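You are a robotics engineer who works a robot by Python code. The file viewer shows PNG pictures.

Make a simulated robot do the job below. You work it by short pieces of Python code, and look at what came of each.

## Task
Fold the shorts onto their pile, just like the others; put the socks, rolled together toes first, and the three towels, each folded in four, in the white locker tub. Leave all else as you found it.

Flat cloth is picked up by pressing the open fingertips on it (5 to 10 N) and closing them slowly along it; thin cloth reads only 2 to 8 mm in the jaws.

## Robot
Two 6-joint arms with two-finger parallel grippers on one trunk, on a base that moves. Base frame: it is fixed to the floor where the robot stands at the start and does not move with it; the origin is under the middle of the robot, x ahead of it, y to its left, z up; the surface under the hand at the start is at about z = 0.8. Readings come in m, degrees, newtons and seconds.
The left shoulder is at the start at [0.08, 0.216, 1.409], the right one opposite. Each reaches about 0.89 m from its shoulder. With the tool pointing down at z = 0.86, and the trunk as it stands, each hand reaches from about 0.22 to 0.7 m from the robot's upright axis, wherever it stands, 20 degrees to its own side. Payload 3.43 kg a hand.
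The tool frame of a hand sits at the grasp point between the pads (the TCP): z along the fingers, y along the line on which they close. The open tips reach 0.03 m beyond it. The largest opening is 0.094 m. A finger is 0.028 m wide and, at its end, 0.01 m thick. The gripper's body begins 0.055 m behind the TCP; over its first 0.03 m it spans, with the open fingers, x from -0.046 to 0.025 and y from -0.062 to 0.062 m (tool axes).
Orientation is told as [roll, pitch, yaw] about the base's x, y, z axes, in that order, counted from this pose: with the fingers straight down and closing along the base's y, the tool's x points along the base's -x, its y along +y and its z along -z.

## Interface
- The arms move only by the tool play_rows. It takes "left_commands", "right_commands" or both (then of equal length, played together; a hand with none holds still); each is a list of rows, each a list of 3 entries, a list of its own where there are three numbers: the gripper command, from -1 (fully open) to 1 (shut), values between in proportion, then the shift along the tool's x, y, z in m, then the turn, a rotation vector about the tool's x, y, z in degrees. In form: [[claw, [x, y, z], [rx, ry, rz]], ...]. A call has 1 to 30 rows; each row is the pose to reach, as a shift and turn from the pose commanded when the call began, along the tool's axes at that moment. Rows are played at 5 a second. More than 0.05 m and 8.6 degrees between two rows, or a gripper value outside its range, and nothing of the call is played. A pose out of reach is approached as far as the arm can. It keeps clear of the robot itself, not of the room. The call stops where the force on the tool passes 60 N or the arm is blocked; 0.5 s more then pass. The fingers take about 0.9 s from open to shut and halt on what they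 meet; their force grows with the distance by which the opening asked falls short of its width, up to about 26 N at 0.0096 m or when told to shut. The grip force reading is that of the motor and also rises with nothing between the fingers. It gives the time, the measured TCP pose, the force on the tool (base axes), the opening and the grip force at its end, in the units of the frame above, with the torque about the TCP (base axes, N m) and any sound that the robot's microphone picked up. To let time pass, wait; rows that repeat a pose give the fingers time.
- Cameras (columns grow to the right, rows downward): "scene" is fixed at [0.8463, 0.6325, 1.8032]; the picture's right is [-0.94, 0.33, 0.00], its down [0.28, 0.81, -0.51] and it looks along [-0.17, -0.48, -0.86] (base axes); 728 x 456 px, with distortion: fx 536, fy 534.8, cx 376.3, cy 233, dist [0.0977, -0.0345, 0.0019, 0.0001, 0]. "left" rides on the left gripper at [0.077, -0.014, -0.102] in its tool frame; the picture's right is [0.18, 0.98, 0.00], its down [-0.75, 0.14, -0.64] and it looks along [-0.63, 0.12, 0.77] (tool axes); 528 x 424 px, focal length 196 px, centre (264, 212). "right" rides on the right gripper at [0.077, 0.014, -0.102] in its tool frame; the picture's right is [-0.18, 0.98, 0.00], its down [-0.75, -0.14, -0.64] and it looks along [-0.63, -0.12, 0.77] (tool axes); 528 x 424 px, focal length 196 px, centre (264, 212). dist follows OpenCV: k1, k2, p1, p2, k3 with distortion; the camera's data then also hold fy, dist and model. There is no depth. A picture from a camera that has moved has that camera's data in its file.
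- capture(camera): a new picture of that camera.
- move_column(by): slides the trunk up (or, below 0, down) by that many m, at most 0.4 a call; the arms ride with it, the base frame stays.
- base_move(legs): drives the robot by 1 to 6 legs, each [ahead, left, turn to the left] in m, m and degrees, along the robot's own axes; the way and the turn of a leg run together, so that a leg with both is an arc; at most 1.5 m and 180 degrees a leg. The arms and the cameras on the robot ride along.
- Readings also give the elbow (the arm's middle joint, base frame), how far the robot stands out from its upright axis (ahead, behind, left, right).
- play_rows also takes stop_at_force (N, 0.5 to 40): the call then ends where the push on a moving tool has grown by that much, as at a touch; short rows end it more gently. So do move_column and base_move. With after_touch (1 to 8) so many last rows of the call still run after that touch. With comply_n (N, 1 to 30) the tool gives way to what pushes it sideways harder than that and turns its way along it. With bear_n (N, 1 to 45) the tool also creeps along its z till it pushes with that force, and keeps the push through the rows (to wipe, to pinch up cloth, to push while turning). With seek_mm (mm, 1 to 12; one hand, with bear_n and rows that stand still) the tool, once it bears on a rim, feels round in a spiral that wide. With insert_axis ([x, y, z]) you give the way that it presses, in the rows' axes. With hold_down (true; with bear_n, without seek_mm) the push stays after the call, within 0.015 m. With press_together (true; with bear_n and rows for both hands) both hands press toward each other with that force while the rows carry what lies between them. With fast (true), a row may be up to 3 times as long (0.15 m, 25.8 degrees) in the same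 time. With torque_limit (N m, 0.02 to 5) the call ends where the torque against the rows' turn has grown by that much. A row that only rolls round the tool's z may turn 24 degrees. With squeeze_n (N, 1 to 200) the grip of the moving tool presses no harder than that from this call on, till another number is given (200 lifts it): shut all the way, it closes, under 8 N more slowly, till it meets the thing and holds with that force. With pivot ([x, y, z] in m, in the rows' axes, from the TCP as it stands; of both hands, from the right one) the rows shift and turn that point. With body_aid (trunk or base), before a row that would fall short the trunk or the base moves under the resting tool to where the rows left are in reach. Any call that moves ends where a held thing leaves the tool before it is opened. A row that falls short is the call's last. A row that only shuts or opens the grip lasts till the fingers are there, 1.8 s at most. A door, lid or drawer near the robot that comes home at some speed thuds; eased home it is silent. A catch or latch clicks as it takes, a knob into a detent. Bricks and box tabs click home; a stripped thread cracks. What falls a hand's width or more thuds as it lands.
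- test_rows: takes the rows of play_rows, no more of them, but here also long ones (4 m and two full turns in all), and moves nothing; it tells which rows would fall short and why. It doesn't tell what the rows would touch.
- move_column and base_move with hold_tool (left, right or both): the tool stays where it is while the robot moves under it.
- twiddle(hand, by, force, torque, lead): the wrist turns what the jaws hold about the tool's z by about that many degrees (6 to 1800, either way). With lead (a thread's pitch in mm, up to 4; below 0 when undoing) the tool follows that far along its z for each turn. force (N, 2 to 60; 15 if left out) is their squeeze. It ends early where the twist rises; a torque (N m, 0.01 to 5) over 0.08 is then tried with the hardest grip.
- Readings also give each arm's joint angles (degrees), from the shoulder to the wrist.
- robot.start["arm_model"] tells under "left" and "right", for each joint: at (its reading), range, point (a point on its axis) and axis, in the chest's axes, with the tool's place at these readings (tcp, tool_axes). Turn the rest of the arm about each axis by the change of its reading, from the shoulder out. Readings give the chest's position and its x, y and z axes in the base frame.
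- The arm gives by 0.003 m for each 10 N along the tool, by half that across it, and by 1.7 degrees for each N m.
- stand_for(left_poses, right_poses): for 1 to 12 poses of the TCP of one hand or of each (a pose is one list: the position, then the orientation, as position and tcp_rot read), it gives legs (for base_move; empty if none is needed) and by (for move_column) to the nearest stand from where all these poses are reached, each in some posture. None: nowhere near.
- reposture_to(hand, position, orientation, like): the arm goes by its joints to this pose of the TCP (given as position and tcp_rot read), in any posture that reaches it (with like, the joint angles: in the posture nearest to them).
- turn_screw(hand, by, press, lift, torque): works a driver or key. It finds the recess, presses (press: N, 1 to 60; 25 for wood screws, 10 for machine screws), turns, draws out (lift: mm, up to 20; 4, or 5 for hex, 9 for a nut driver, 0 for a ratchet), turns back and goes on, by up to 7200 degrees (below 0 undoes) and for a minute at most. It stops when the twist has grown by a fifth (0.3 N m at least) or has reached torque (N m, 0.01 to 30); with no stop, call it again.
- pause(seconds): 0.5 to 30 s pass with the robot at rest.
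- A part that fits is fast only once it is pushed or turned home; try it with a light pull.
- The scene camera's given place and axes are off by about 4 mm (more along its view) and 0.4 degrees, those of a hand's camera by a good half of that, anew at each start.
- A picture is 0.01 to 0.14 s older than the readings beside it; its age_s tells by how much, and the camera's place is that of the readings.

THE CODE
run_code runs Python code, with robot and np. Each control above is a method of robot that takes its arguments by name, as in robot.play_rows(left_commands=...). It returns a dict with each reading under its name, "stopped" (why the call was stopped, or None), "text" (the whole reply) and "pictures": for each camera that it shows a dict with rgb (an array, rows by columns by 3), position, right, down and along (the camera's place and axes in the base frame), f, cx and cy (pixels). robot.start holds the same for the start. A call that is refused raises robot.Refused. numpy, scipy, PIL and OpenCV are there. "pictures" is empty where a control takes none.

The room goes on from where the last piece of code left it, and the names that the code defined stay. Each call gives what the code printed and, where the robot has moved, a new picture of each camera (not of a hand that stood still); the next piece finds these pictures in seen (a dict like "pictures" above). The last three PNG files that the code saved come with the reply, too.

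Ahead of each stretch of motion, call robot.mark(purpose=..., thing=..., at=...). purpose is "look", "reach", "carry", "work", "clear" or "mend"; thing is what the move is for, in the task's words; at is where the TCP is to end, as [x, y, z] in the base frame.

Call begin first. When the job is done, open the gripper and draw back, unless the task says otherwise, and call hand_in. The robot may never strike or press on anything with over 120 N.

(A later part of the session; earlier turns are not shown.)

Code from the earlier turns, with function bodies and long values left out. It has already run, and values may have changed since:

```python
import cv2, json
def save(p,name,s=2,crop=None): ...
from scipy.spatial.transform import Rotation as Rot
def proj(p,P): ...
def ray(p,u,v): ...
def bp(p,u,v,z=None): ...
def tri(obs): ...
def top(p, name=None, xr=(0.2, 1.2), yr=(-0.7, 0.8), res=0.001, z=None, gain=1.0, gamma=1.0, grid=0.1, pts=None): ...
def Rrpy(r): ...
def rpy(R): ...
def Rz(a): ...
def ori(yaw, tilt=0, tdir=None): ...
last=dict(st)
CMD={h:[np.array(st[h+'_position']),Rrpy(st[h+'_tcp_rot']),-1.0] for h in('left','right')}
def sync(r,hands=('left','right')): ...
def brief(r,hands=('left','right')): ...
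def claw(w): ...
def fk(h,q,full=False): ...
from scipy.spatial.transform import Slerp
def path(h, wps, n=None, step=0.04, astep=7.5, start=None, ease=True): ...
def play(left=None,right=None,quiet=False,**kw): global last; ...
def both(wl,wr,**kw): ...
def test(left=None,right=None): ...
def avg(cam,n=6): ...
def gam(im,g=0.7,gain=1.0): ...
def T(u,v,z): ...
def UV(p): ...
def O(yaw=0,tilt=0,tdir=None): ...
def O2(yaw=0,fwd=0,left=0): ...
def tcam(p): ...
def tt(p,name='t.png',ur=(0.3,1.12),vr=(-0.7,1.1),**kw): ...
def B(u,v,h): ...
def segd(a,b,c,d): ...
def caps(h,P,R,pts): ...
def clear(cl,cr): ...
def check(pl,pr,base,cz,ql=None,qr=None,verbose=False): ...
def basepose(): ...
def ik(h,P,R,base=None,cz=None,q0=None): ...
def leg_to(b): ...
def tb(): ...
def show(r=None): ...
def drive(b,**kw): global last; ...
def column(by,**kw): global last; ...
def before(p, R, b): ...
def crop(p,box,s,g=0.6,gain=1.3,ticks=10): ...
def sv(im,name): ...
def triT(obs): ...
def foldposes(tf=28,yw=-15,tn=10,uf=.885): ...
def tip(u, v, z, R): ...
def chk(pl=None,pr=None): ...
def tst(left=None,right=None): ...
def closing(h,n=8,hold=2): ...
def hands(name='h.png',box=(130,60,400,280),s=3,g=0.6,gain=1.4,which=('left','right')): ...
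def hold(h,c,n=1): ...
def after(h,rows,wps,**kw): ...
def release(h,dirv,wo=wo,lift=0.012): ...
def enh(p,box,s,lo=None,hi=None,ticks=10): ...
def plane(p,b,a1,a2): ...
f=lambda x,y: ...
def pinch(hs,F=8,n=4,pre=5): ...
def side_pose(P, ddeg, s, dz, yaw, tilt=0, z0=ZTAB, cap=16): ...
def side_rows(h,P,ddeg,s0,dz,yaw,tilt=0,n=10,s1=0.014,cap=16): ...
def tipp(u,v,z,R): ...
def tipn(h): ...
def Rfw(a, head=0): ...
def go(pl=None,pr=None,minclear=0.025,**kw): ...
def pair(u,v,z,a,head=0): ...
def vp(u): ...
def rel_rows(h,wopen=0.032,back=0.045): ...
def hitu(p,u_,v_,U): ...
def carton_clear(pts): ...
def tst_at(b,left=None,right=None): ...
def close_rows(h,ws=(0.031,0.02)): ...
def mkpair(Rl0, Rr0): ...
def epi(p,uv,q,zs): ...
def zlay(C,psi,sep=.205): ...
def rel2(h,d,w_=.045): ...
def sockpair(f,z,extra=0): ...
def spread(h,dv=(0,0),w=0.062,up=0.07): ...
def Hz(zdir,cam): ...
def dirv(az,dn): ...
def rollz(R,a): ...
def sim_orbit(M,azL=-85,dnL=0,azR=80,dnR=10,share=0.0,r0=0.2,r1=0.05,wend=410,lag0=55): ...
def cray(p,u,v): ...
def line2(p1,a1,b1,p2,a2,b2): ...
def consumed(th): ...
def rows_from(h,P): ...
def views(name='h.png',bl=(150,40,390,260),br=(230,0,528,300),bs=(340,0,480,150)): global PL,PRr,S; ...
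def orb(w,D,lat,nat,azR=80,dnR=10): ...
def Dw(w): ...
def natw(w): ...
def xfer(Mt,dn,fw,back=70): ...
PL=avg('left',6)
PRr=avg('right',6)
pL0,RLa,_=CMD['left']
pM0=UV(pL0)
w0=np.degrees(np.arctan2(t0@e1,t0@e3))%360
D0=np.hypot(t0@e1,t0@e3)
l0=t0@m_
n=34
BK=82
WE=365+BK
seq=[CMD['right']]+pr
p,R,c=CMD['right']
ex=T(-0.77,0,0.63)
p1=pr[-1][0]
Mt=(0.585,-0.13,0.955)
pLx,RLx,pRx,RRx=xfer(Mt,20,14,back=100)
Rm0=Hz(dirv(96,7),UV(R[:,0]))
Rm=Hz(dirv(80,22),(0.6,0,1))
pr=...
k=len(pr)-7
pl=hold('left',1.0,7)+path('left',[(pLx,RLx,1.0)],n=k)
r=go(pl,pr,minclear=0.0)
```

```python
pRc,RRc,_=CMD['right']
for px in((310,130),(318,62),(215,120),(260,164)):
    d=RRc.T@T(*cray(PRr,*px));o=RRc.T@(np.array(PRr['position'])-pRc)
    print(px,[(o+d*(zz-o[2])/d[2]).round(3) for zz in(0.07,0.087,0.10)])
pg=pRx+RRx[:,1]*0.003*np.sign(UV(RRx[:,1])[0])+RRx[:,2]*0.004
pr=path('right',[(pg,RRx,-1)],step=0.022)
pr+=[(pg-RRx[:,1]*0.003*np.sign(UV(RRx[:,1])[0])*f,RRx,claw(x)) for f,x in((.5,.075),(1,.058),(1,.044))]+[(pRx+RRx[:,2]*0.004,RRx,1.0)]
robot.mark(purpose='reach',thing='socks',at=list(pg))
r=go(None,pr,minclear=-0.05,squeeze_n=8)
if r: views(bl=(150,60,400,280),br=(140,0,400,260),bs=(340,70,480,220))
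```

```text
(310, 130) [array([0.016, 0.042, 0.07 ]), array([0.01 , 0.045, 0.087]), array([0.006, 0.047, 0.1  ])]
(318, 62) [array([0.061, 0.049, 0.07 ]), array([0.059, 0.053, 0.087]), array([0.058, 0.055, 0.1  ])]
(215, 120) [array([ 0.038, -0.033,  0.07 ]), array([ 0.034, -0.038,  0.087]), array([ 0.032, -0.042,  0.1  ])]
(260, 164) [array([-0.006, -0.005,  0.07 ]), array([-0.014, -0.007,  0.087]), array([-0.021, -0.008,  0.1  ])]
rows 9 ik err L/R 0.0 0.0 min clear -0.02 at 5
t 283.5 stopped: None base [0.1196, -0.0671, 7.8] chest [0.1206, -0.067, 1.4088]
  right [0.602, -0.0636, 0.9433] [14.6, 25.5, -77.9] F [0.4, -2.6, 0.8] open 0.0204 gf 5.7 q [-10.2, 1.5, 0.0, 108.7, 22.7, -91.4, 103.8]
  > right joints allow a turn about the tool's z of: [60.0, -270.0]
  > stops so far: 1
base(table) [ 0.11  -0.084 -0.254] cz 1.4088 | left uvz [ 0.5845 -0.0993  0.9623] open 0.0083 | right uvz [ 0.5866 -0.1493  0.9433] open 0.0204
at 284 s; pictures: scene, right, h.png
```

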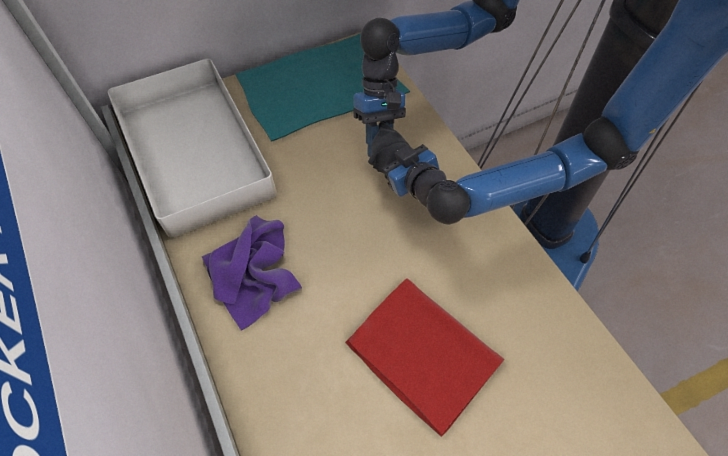

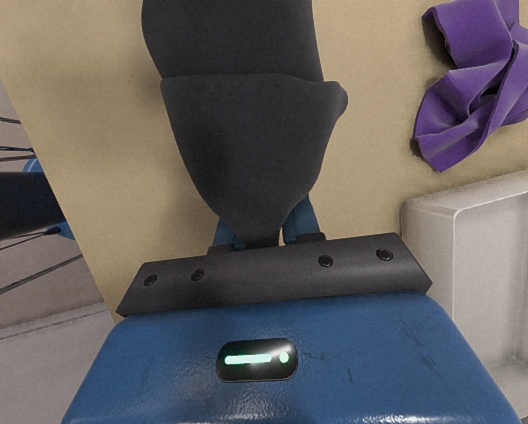

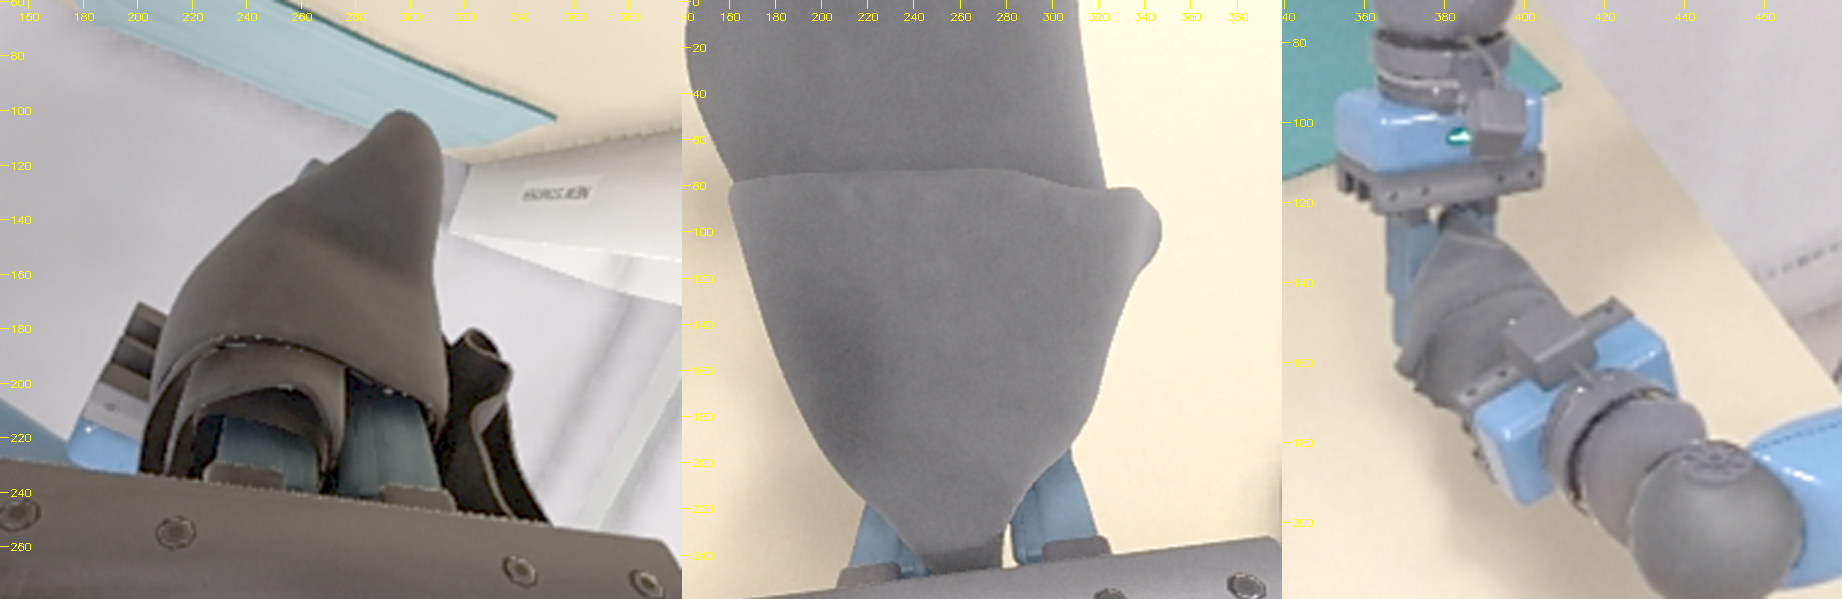

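```python
p,R,c=CMD['left']
pl=[(p,R,claw(.0145))]*2+[(p-R[:,2]*d,R,claw(.0145)) for d in(.003,.009,.017,.026,.035,.042)]
robot.mark(purpose='clear',thing='socks',at=list(p-R[:,2]*0.1))
r=go(pl,None,minclear=-0.05)
if r: views(bl=(150,60,400,280),br=(140,0,400,260),bs=(340,70,480,220));print(last['right_force'],last['right_grasp_force'])
```

```text
rows 8 ik err L/R 0.0 0.0 min clear -0.02 at 0
t 286.0 stopped: None base [0.1196, -0.0671, 7.8] chest [0.1205, -0.0669, 1.4088]
  left [0.5858, 0.0219, 0.976] [-20.7, -68.5, -57.7] F [0.9, -3.6, -2.4] open 0.0136 gf 0.0 q [0.0, 4.6, 0.0, 91.3, 69.8, -90.0, -75.8]
  > left joints allow a turn about the tool's z of: [90.0, -240.0]
  > stops so far: 1
base(table) [ 0.11  -0.083 -0.254] cz 1.4088 | left uvz [ 0.5829 -0.0624  0.976 ] open 0.0136 | right uvz [ 0.586  -0.1471  0.9441] open 0.0082
[-1.2, 5.1, 0.8] 13.4
at 289 s; pictures: scene, right, left, h.png
```

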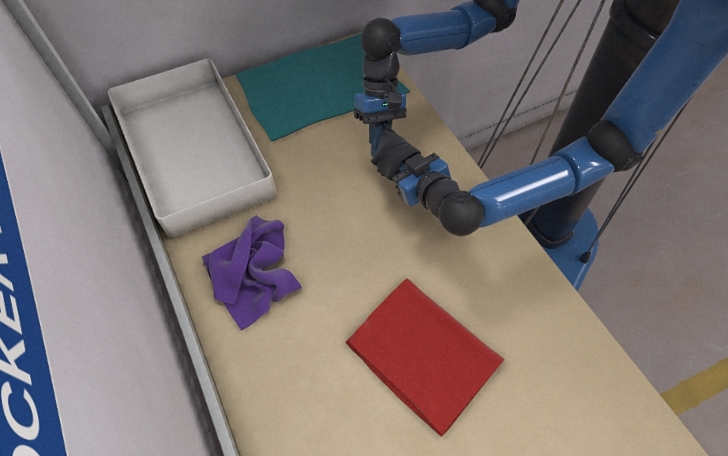

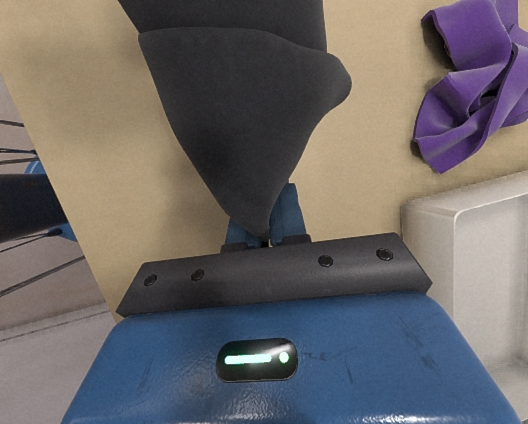

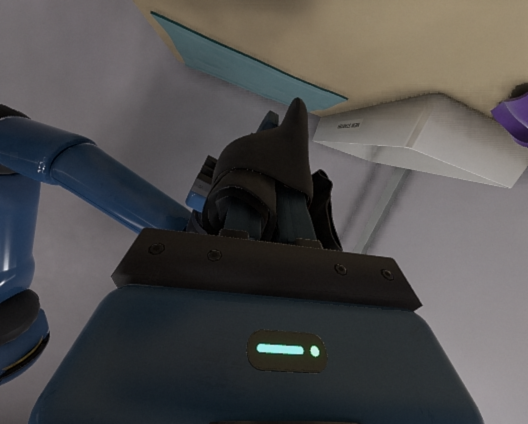

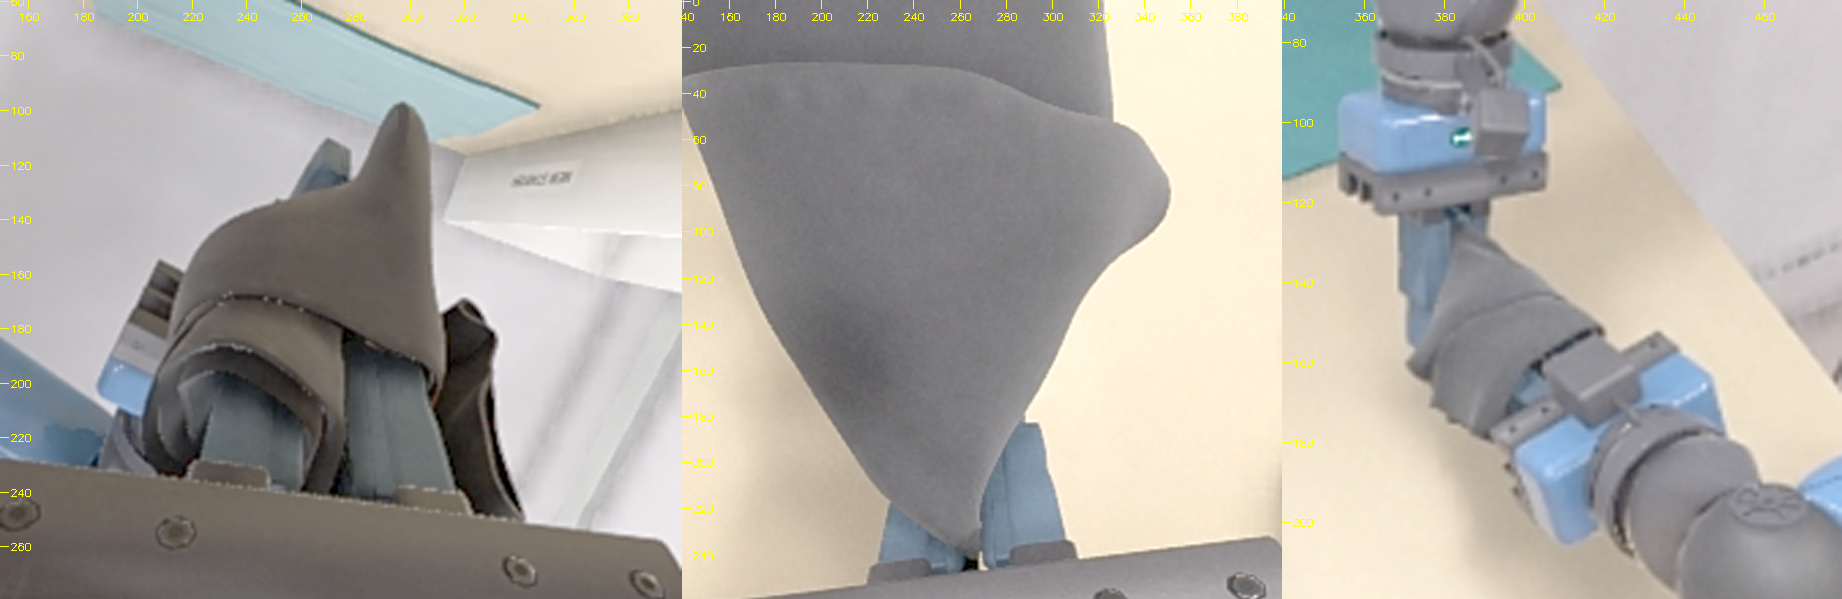

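```python
p,R,c=CMD['left']
pl=[(p+R[:,2]*d,rollz(R,-a),c) for d,a in((.003,6),(.007,14),(.010,22),(.012,30),(.012,38),(.010,44),(.005,47),(-.001,47),(-.006,47))]
robot.mark(purpose='clear',thing='socks',at=list(p-R[:,2]*0.06))
r=go(pl,None,minclear=-0.05)
if r: views(bl=(150,60,400,280),br=(140,0,400,260),bs=(340,70,480,220));print(last['right_force'],last['right_grasp_force'])
```

```text
rows 9 ik err L/R 0.0 0.0 min clear 0.01 at 3
t 292.3 stopped: None base [0.1196, -0.0671, 7.8] chest [0.1204, -0.0669, 1.4088]
  left [0.5842, 0.0283, 0.9783] [-66.3, -32.9, -3.0] F [0.4, 1.2, -0.2] open 0.0145 gf 0.1 q [1.1, 4.4, 0.0, 91.7, 70.3, -90.8, -29.0]
  > left joints allow a turn about the tool's z of: [140.0, -200.0]
  > stops so far: 1
base(table) [ 0.11  -0.083 -0.254] cz 1.4088 | left uvz [ 0.5822 -0.0558  0.9783] open 0.0145 | right uvz [ 0.5858 -0.1486  0.9436] open 0.0082
[-0.7, 1.7, 0.1] 12.5
at 292 s; pictures: scene, left, h.png
```

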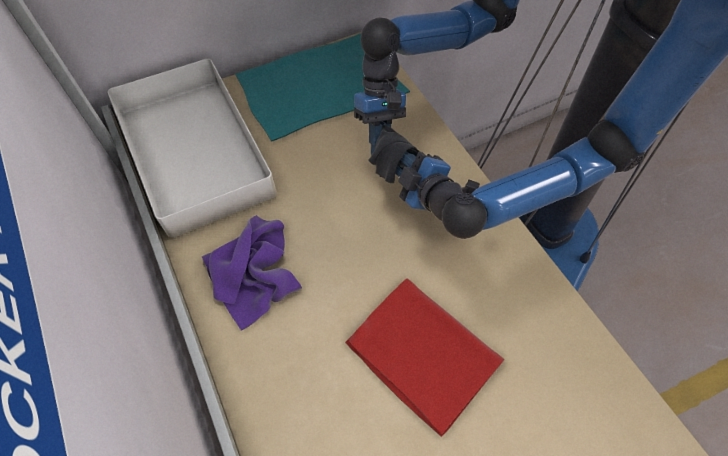

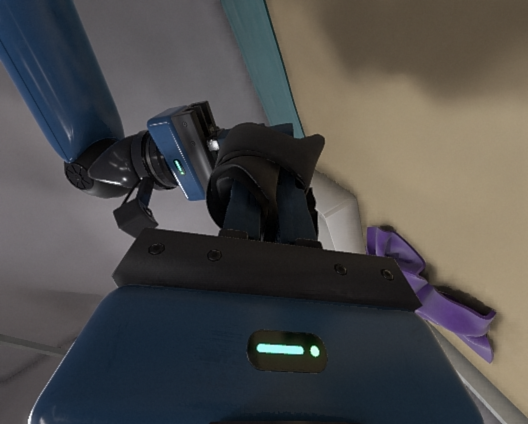

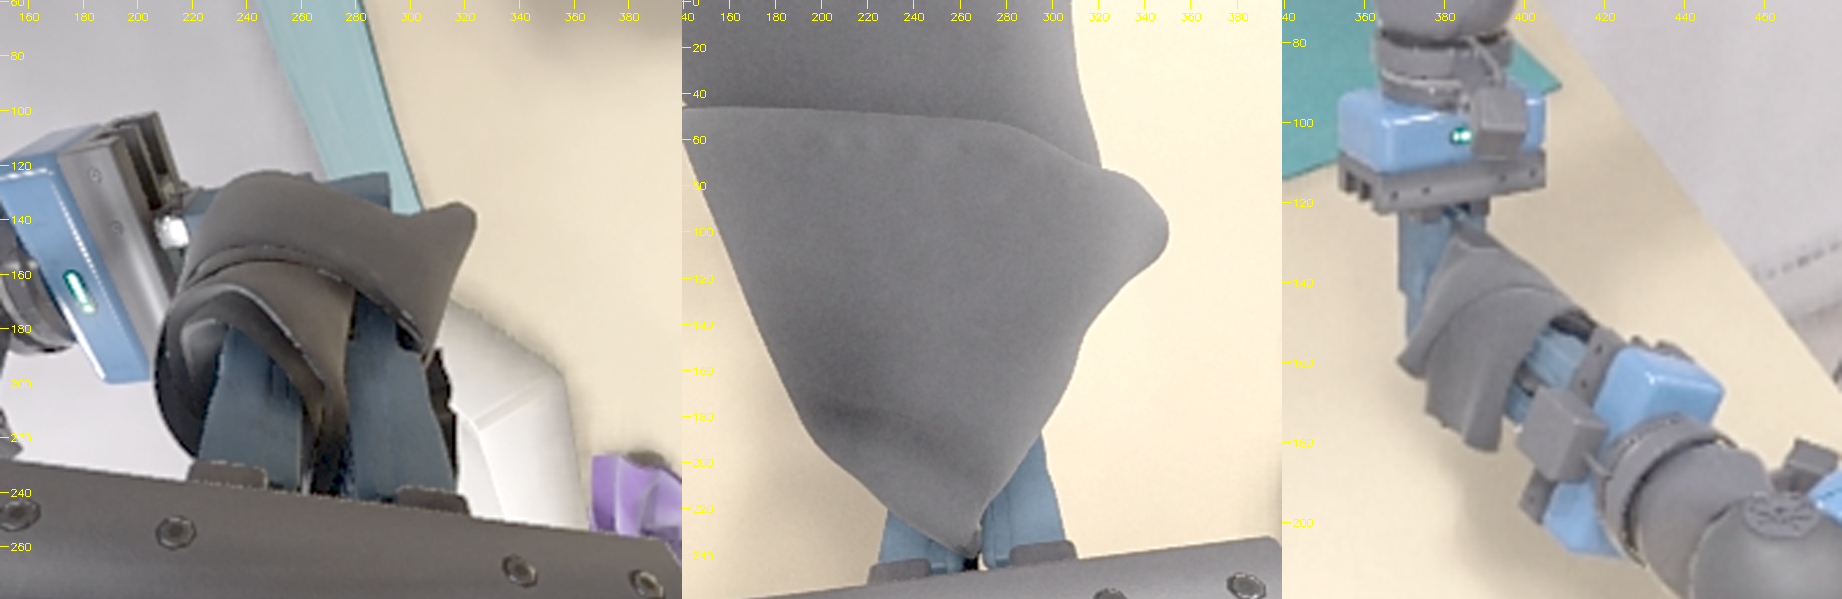

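```python
p,R,c=CMD['left'];c=claw(.022)
pl=[(p+R[:,2]*d,rollz(R,-a),c) for d,a in((.001,2),(.001,5),(0,8),(-.004,10),(-.009,10),(-.014,10),(-.018,10))]
r=go(pl,None,minclear=-0.05)
if r: views(bl=(190,90,360,260),br=(140,0,400,260),bs=(350,110,450,210));print(last['right_force'],last['right_grasp_force'])
```

```text
rows 7 ik err L/R 0.0 0.0 min clear 0.027 at 0
t 294.1 stopped: None base [0.1196, -0.0671, 7.8] chest [0.1204, -0.067, 1.4088]
  left [0.5819, 0.0453, 0.9848] [-68.2, -23.4, 1.5] F [-1.4, 0.1, -2.1] open 0.0224 gf 0.0 q [3.6, 4.5, 0.0, 92.9, 70.4, -93.5, -18.4]
  > left joints allow a turn about the tool's z of: [150.0, -190.0]
  > stops so far: 1
base(table) [ 0.11  -0.084 -0.254] cz 1.4088 | left uvz [ 0.5824 -0.0387  0.9848] open 0.0224 | right uvz [ 0.5858 -0.1487  0.9436] open 0.0082
[-0.5, 1.3, 0.1] 12.7
at 295 s; pictures: scene, left, h.png
```

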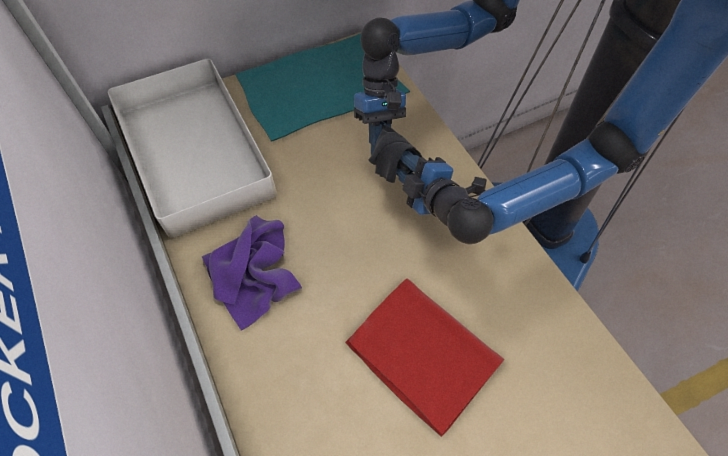

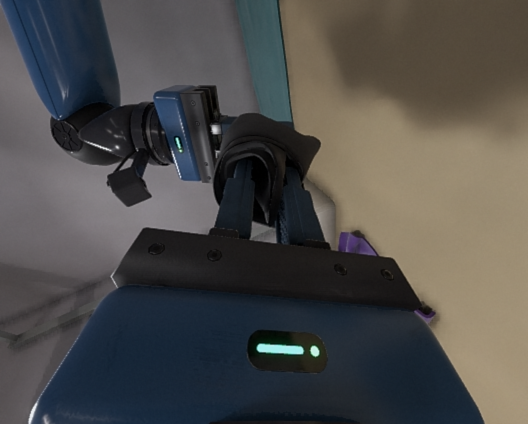

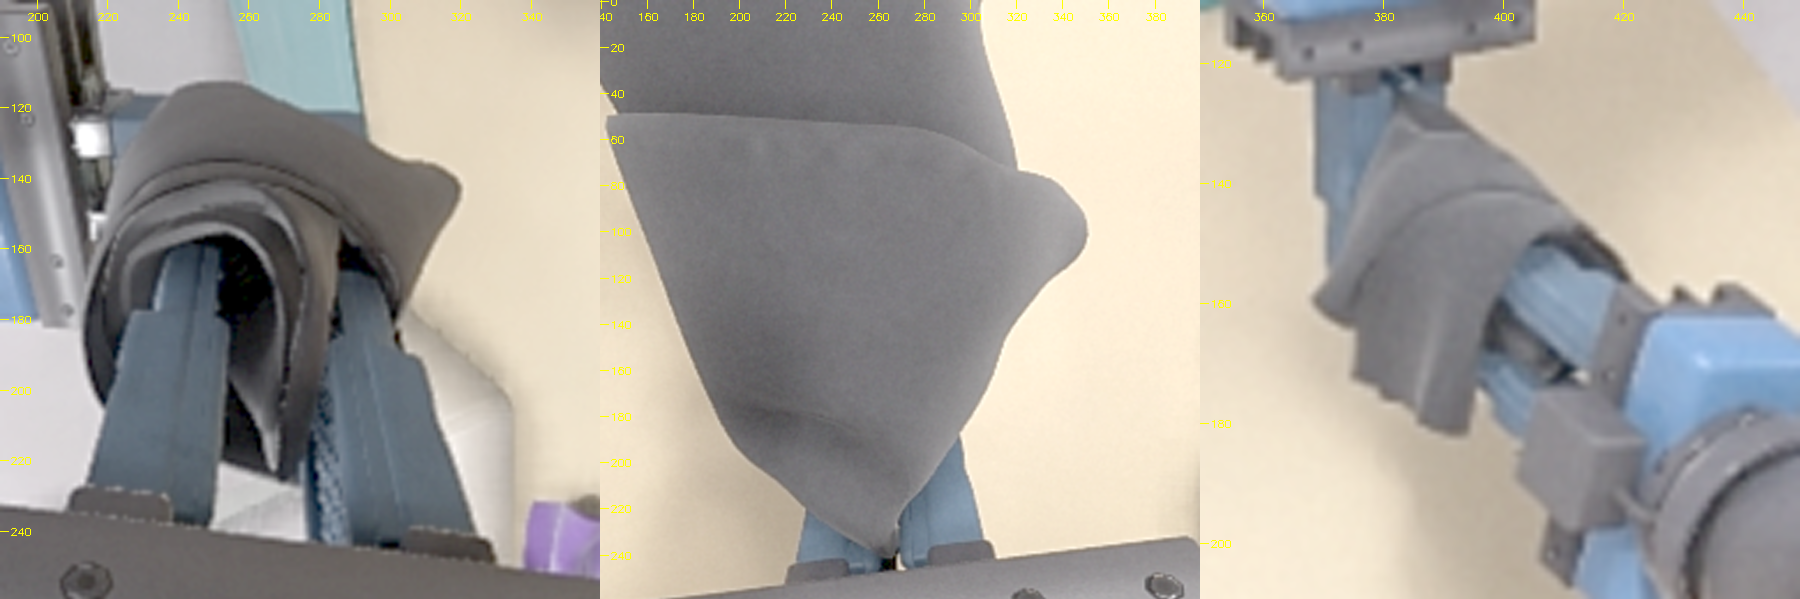

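```python
p,R,c=CMD['left']
pl=path('left',[(p-R[:,2]*0.06,R,c)],step=0.008)
robot.mark(purpose='clear',thing='socks',at=list(pl[-1][0]))
r=go(pl,None,minclear=-0.05)
if r: views(bl=(190,60,360,230),br=(140,0,400,260),bs=(350,110,450,210));print(last['right_force'],last['right_grasp_force'])
```

```text
rows 8 ik err L/R 0.0 0.0 min clear 0.048 at 0
t 296.5 stopped: None base [0.1196, -0.0671, 7.8] chest [0.1205, -0.0668, 1.4088]
  left [0.571, 0.1012, 1.0048] [-68.2, -23.5, 1.5] F [0.3, 0.2, 0.1] open 0.0224 gf 0.0 q [12.0, 5.4, 0.0, 95.5, 71.8, -102.4, -17.9]
  > left joints allow a turn about the tool's z of: [150.0, -190.0]
  > stops so far: 1
base(table) [ 0.11  -0.083 -0.254] cz 1.4088 | left uvz [0.5796 0.0182 1.0048] open 0.0224 | right uvz [ 0.5858 -0.1486  0.9435] open 0.0082
[-0.5, 1.3, 0.1] 12.5
at 298 s; pictures: scene, left, h.png
```

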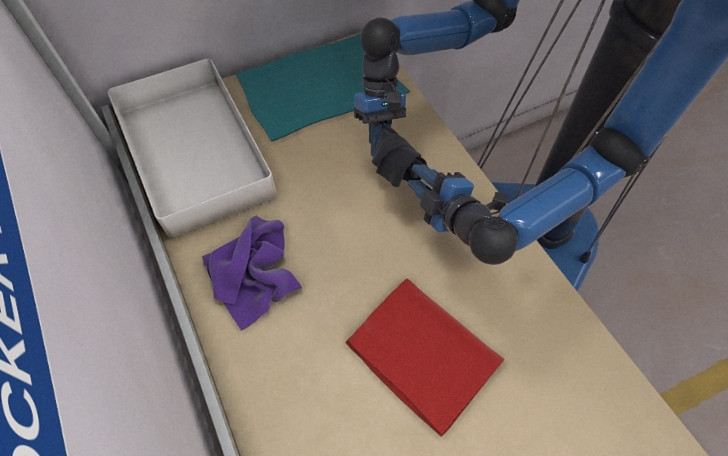

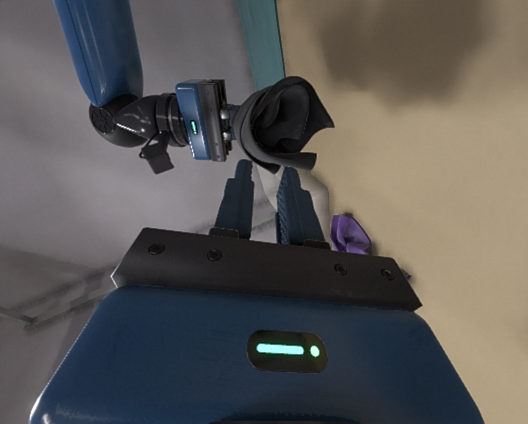

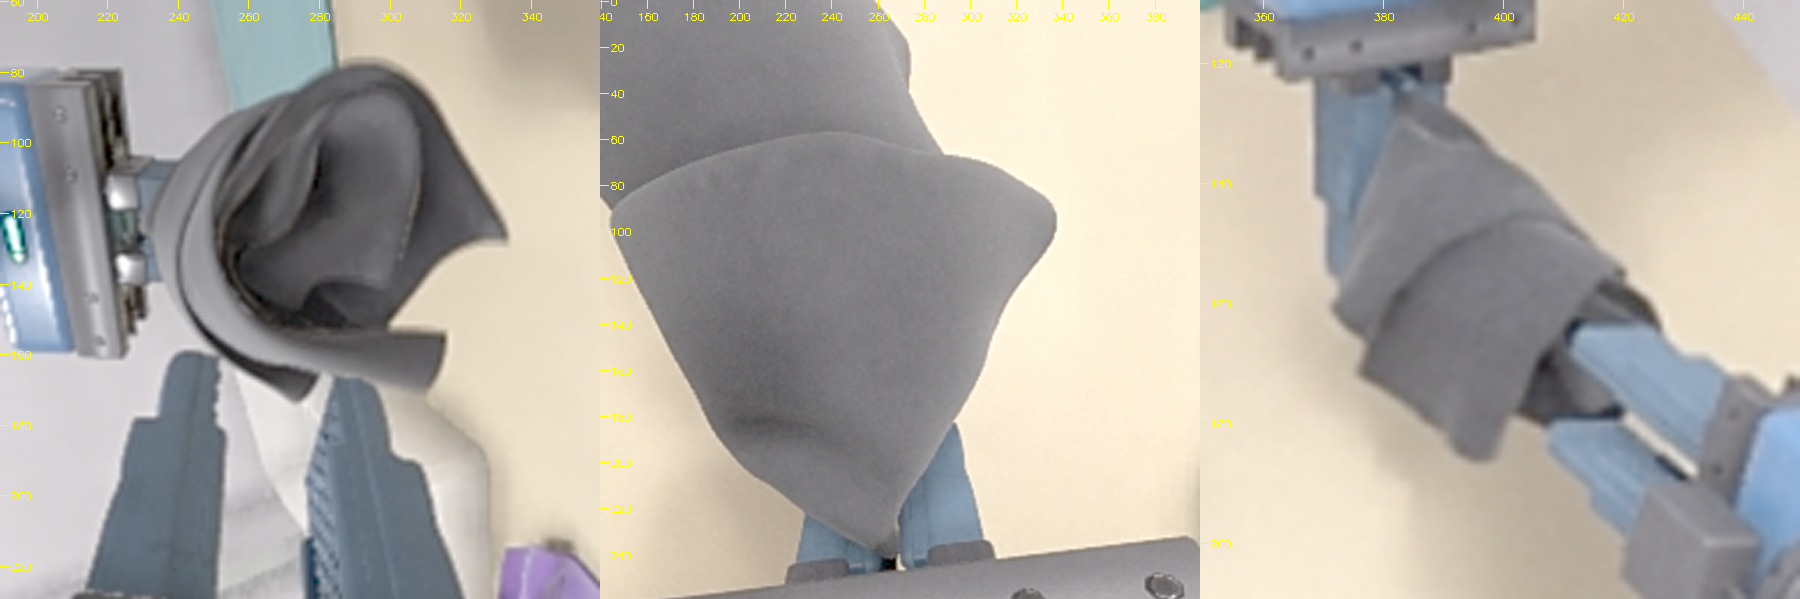

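```python
S=avg('scene',8)
sv(crop(S,(100,50,290,245),5,.8,1.1,10),'h.png')
pR,RRc,_=CMD['right'];print(UV(RRc[:,0]),UV(RRc[:,2]))
# the roll in the right tool frame, from the left camera and the scene
for nm,a,b in(('cuff corner',(397,186),(312,168)),('outer cuff',(372,162),(275,172))):
    X,e=triT([(S,*a),(PL,*b)]);print(nm,X,e,(RRc.T@(T(*X)-pR)).round(3))
for nm,b in(('keel',(333,127)),('near',(292,76)),('top',(238,125)),('cuff',(315,155))):
    d=RRc.T@T(*cray(PL,*b));o=RRc.T@(np.array(PL['position'])-pR)
    print(nm,[(o+d*(xx-o[0])/d[0]).round(3) for xx in(0.03,0.07,0.11)])
b1=B(0.19,-0.225,0)
for yaw in(180,190,200):
  for tl in(10,18):
    R=O(yaw,tl,0);print(yaw,tl,ik('right',tipp(0.875,-0.565,0.815,R),R,base=b1,q0=[10,30,0,60,0,-80,160])[:2])
```

```text
[-0.05553708  0.90061815  0.43104824] [ 0.22578715  0.43185957 -0.87322247]
cuff corner [ 0.6035 -0.0312  0.9417] [0.0012, 0.0012] [0.103 0.01  0.058]
outer cuff [ 0.6279 -0.0918  0.9619] [0.0001, 0.0001] [0.055 0.041 0.02 ]
keel [array([ 0.03 , -0.007,  0.085]), array([ 0.07 , -0.019,  0.076]), array([ 0.11 , -0.03 ,  0.067])]
near [array([ 0.03 , -0.056,  0.033]), array([ 0.07 , -0.06 ,  0.033]), array([ 0.11 , -0.063,  0.032])]
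top [array([ 0.03 , -0.006, -0.028]), array([ 0.07 , -0.018, -0.018]), array([ 0.11 , -0.03 , -0.009])]
cuff [array([0.03 , 0.028, 0.07 ]), array([0.07 , 0.011, 0.064]), array([ 0.11 , -0.007,  0.057])]
180 10 (array([ 12.4,  48.2,   0. ,  20.7,   2.5, -59.2, 166.5]), 0.0)
180 18 (array([ 13.1,  36. ,   0. ,  42.6,   4.6, -61.1, 165.3]), 0.0)
190 10 (array([ 12.4,  48.2,   0. ,  20.7,   2.5, -59.2, 156.5]), 0.0)
190 18 (array([ 13.1,  36. ,   0. ,  42.6,   4.6, -61.1, 155.3]), 0.0)
200 10 (array([ 12.4,  48.2,   0. ,  20.6,   2.5, -59.2, 146.5]), 0.0)
200 18 (array([ 13.1,  36. ,   0. ,  42.6,   4.6, -61.1, 145.3]), 0.0)
at 298 s; pictures: h.png
```

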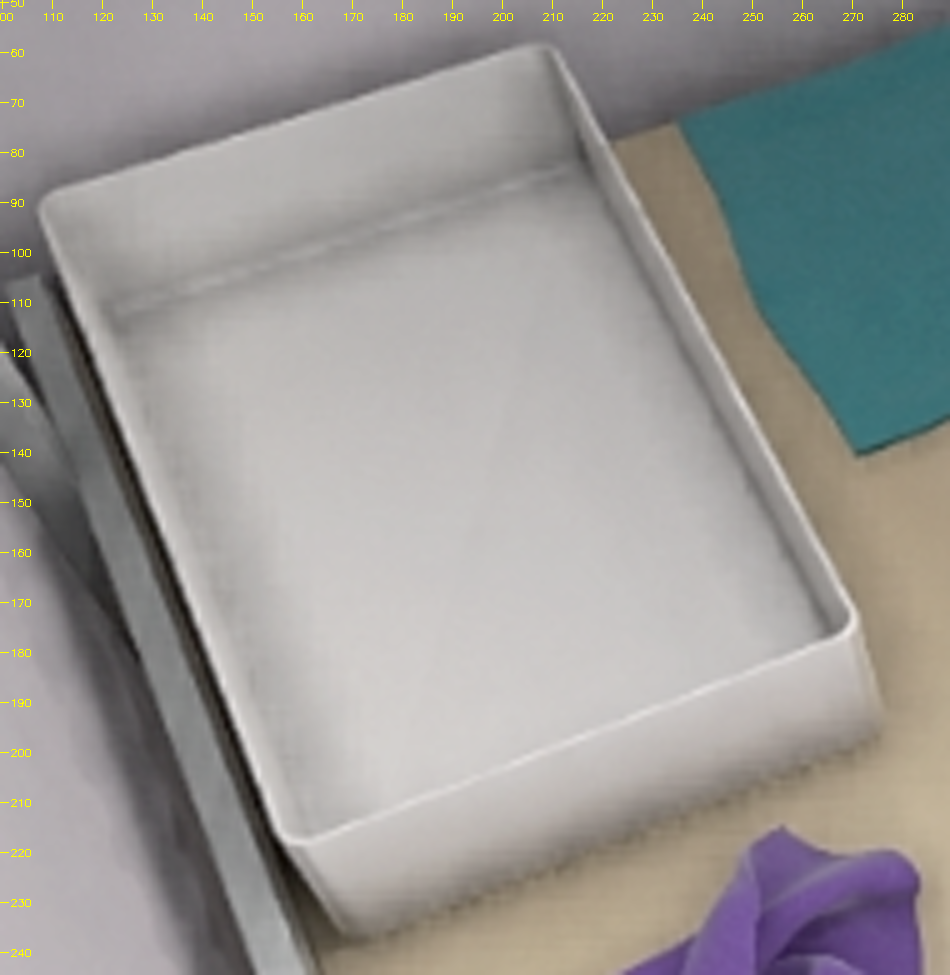

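```python
show()
robot.mark(purpose='carry',thing='socks',at=list(T(0.89,-0.55,0.84)))
drive(B(0.19,-0.22,0))
Rt=O2(180,18,-8)
print(UV(Rt[:,0]).round(2),UV(Rt[:,2]).round(2))
tt_=np.array([0.90,-0.55,0.815])
Rm=Slerp([0,1],Rot.from_matrix([CMD['right'][1],Rt]))(0.5).as_matrix()
pr=path('right',[(T(0.76,-0.42,0.985),Rm,1.0),(tipp(0.885,-0.535,0.94,Rt),Rt,1.0)],step=0.025,astep=6)
RLn=O(-90,15,0)
pl=path('left',[(T(0.60,-0.10,0.98),RLn,claw(.06))],n=len(pr))
seq=[CMD['left']]+pl
print(len(pr),max(np.degrees(Rot.from_matrix(a[1].T@b[1]).magnitude()) for a,b in zip(seq,seq[1:])))
print(tst(pl,pr));o=chk(pl,pr)
print(ik('right',tipp(*tt_,Rt),Rt,q0=[10,30,0,60,0,-80,160])[:2],[UV(x).round(3) for x in ik('right',tipp(*tt_,Rt),Rt,q0=[10,30,0,60,0,-80,160])[2]])
```

```text
base(table) [ 0.11  -0.083 -0.254] cz 1.4088 | left uvz [0.5796 0.0182 1.0048] open 0.0224 | right uvz [ 0.5858 -0.1486  0.9435] open 0.0082
t 300.3 stopped: None base [0.2165, -0.1907, 7.8] chest [0.2204, -0.193, 1.4088]
  left [0.6705, -0.024, 1.0048] [-68.2, -23.4, 1.6] F [0.1, 1.9, -0.5] open 0.0224 gf 0.0 q [11.9, 5.4, 0.0, 95.5, 71.8, -102.3, -17.8]
  right [0.7007, -0.1875, 0.9432] [14.5, 25.8, -78.0] F [0.1, 1.0, 0.1] open 0.0082 gf 13.3 q [-10.2, 1.4, 0.0, 108.8, 23.0, -91.4, 104.1]
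  > stops so far: 1
base(table) [ 0.19  -0.223 -0.104] cz 1.4088 | left uvz [ 0.6601 -0.12    1.0048] open 0.0224 | right uvz [ 0.6665 -0.2861  0.9432] open 0.0082
[0.95 0.02 0.31] [ 0.31 -0.14 -0.94]
16 7.547035169643994
every row is in reach
rows 16 ik err L/R 2.3 2.6 min clear 0.107 at 0
(array([  8.6,  41.7,   0. ,  31.8,  -4.7, -54.4, 172. ]), 6.2) [array([ 0.27 , -0.438,  1.511]), array([ 0.27 , -0.438,  1.409]), array([ 0.341, -0.449,  1.328]), array([ 0.535, -0.479,  1.163]), array([ 0.621, -0.492,  1.099]), array([ 0.826, -0.524,  1.037]), array([ 0.848, -0.532,  0.971])]
at 301 s; pictures: scene, right, left
```

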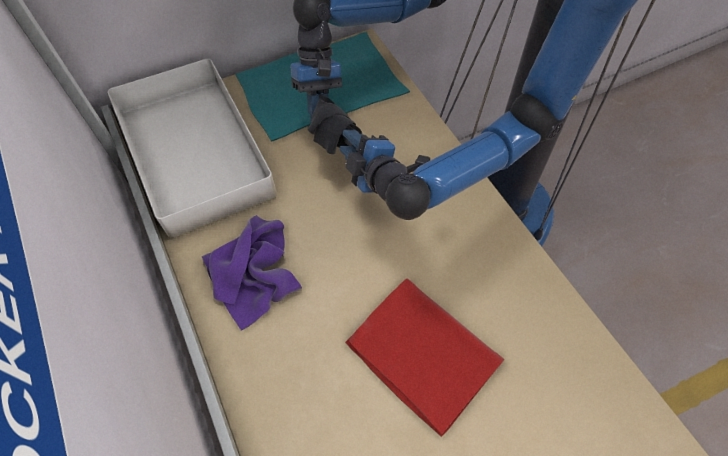

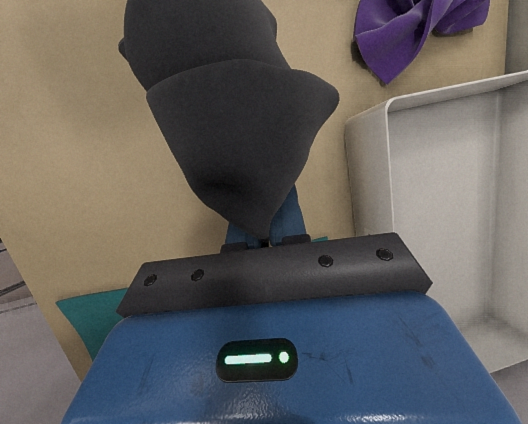

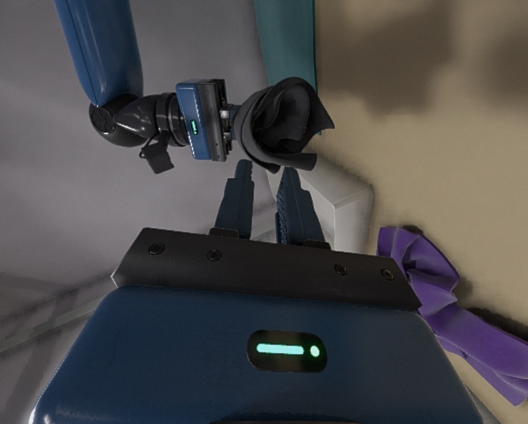

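```python
Rt=O2(185,18,-6)
Rm=Slerp([0,1],Rot.from_matrix([CMD['right'][1],Rt]))(0.45).as_matrix()
pr=path('right',[(T(0.74,-0.41,0.99),Rm,1.0),(tipp(0.885,-0.535,0.925,Rt),Rt,1.0)],step=0.022,astep=6)
pl=path('left',[(T(0.60,-0.10,0.98),RLn,claw(.06))],n=len(pr))
robot.mark(purpose='carry',thing='socks',at=list(T(0.89,-0.55,0.84)))
r=go(pl,pr)
if r:
    S=avg('scene',6);PRr=avg('right',6)
    a=tt(PRr,None,ur=(0.78,1.1),vr=(-0.68,-0.36),res=0.0005,gamma=0.6,gain=1.2,grid=0.02,z=0.881)
    sv(np.hstack([a,cv2.resize(crop(S,(100,20,260,180),4,.6,1.3,10),(a.shape[0],a.shape[0]))]),'h.png')
```

```text
rows 16 ik err L/R 2.3 0.0 min clear 0.109 at 0
t 304.9 stopped: None base [0.2163, -0.1904, 7.9] chest [0.2193, -0.1915, 1.4088]
  left [0.6071, -0.0114, 0.9802] [15.3, 0.1, -81.8] F [0.6, 0.8, -0.1] open 0.0585 gf 0.2 q [-18.6, -5.8, 0.0, 127.2, -5.1, -106.7, -73.5]
  right [0.9424, -0.3992, 0.9536] [8.0, 17.1, -165.5] F [-0.1, 1.8, 0.8] open 0.0078 gf 12.6 q [7.4, 33.2, 0.0, 67.3, -3.8, -82.1, 167.3]
  > left joints allow a turn about the tool's z of: [90.0, -240.0]
  > right joints allow a turn about the tool's z of: [0.0, -340.0]
  > stops so far: 1
base(table) [ 0.19  -0.221 -0.092] cz 1.4088 | left uvz [ 0.5992 -0.0984  0.9802] open 0.0585 | right uvz [ 0.8754 -0.5303  0.9536] open 0.0078
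at 308 s; pictures: scene, right, left, h.png
```

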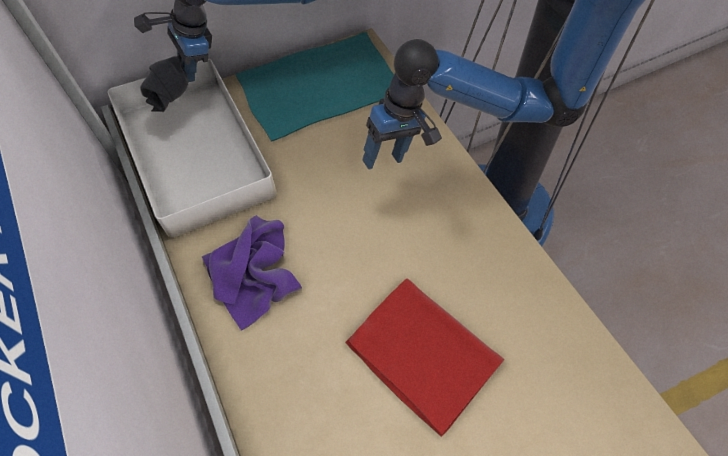

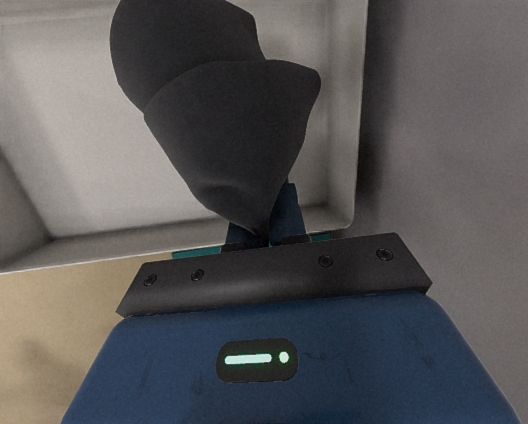

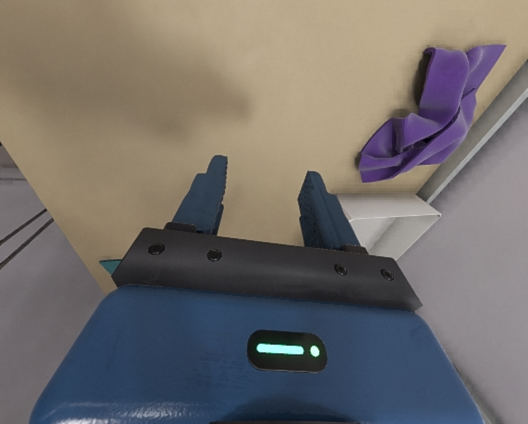

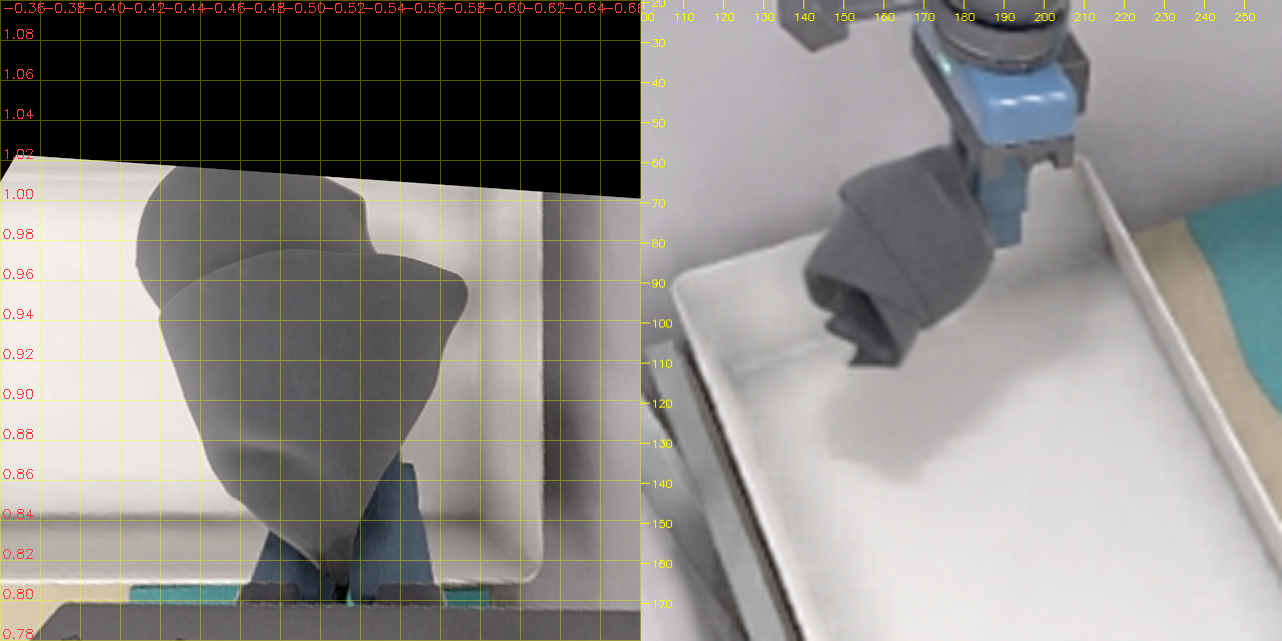

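```python
pr=path('right',[(tipp(0.902,-0.555,0.85,Rt),Rt,1.0),(tipp(0.903,-0.563,0.817,Rt),Rt,1.0),(tipp(0.903,-0.574,0.813,Rt),Rt,1.0)],step=0.014)
robot.mark(purpose='carry',thing='socks',at=list(pr[-1][0]))
r=go(None,pr)
if r:
    S=avg('scene',6);PRr=avg('right',6)
    sv(np.hstack([crop(PRr,(100,0,420,260),2.46,.5,1.4,0)[:639],crop(S,(100,20,260,180),4,.6,1.3,10)[:639]]),'h.png')
```

```text
rows 9 ik err L/R 0.0 0.0 min clear 0.258 at 0
t 310.0 stopped: None base [0.2163, -0.1904, 7.9] chest [0.2191, -0.1915, 1.4088]
  right [0.9665, -0.4356, 0.8426] [8.0, 17.2, -165.4] F [0.6, 1.8, 1.2] open 0.0078 gf 12.1 q [11.1, 48.7, 0.0, 17.8, -3.4, -47.7, 165.5]
  > right joints allow a turn about the tool's z of: [0.0, -330.0]
  > stops so far: 1
base(table) [ 0.189 -0.221 -0.087] cz 1.4088 | left uvz [ 0.5991 -0.0984  0.9801] open 0.0585 | right uvz [ 0.894  -0.5698  0.8426] open 0.0078
at 311 s; pictures: scene, right, h.png
```

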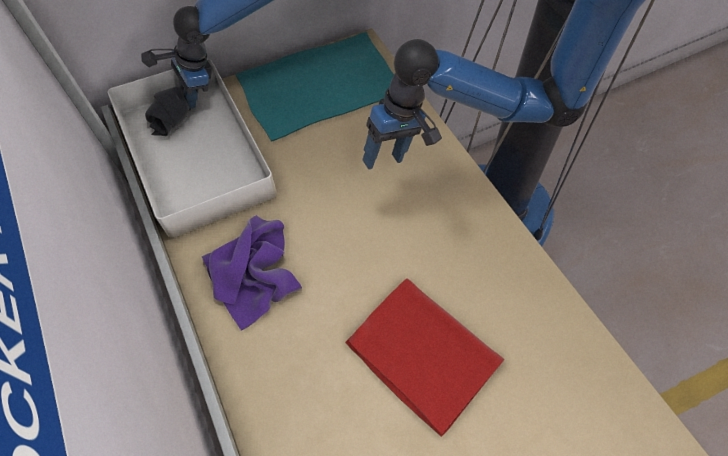

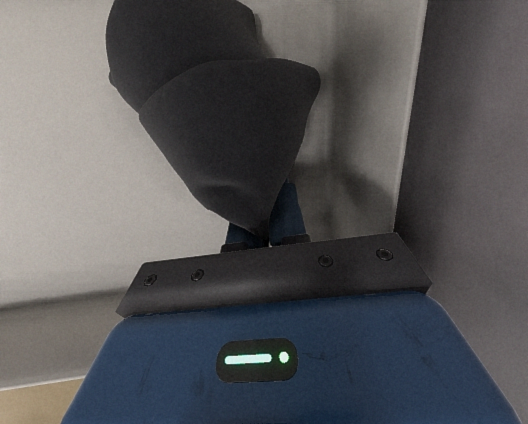

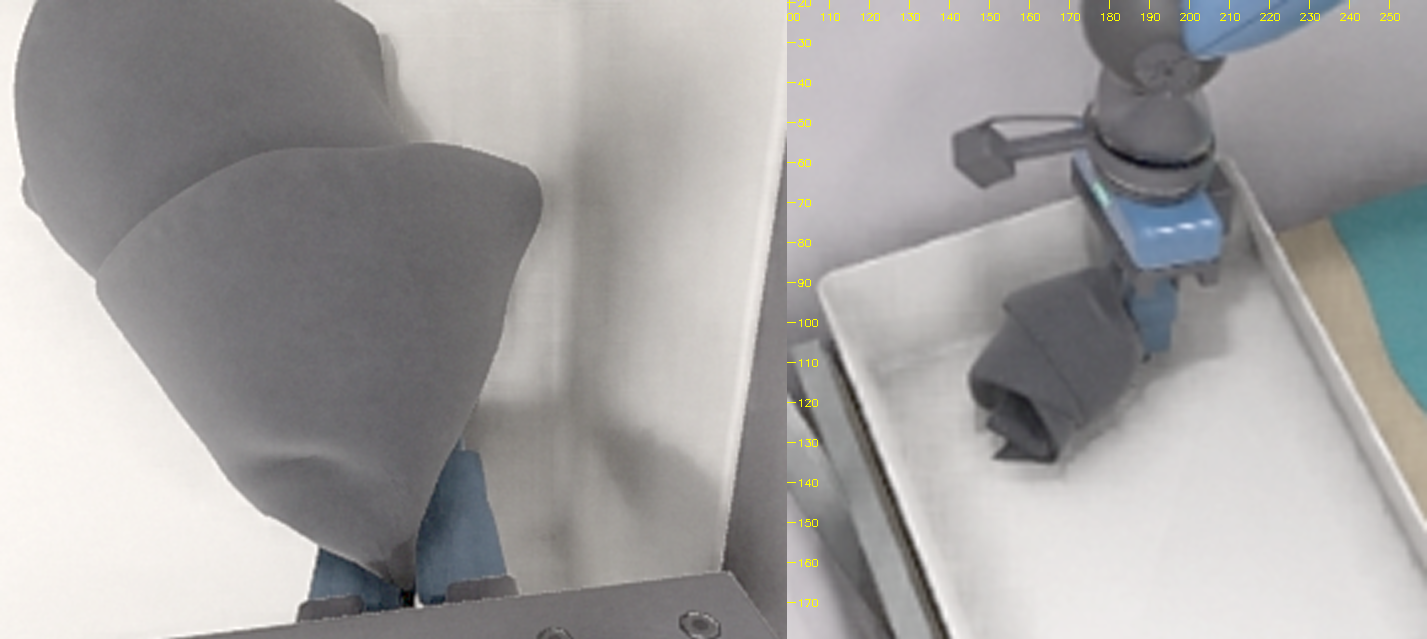

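```python
p,R,c=CMD['right'];d=T(0,-0.004,0)
pr=[(p+d*f,R,claw(x)) for f,x in((.5,.016),(1,.024),(1,.032),(1,.04),(1,.044))]
pr=after('right',pr,[(p+d+T(-0.008,0,0.02),R,claw(.044)),(p+d+T(-0.035,0.005,0.10),R,claw(.046))],step=0.016)
robot.mark(purpose='clear',thing='socks',at=list(pr[-1][0]))
r=go(None,pr)
if r:
    avg('scene',8);S=avg('scene',6);PRr=avg('right',6)
    sv(np.hstack([crop(PRr,(150,0,370,180),3.55,.5,1.4,0)[:639],crop(S,(115,70,215,170),6.4,.5,1.3,10)[:639]]),'h.png')
```

```text
rows 12 ik err L/R 0.0 0.7 min clear 0.272 at 7
t 313.9 stopped: None base [0.2163, -0.1904, 7.9] chest [0.2193, -0.1917, 1.4088]
  right [0.9307, -0.4399, 0.9416] [8.0, 17.3, -165.3] F [1.9, 1.0, 0.5] open 0.0469 gf 0.0 q [11.8, 30.9, 0.0, 69.1, -2.3, -81.1, 162.8]
  > right joints allow a turn about the tool's z of: [10.0, -330.0]
  > stops so far: 1
base(table) [ 0.19  -0.221 -0.087] cz 1.4088 | left uvz [ 0.5993 -0.0986  0.9802] open 0.0585 | right uvz [ 0.8579 -0.5689  0.9416] open 0.0469
at 314 s; pictures: scene, right, h.png
```

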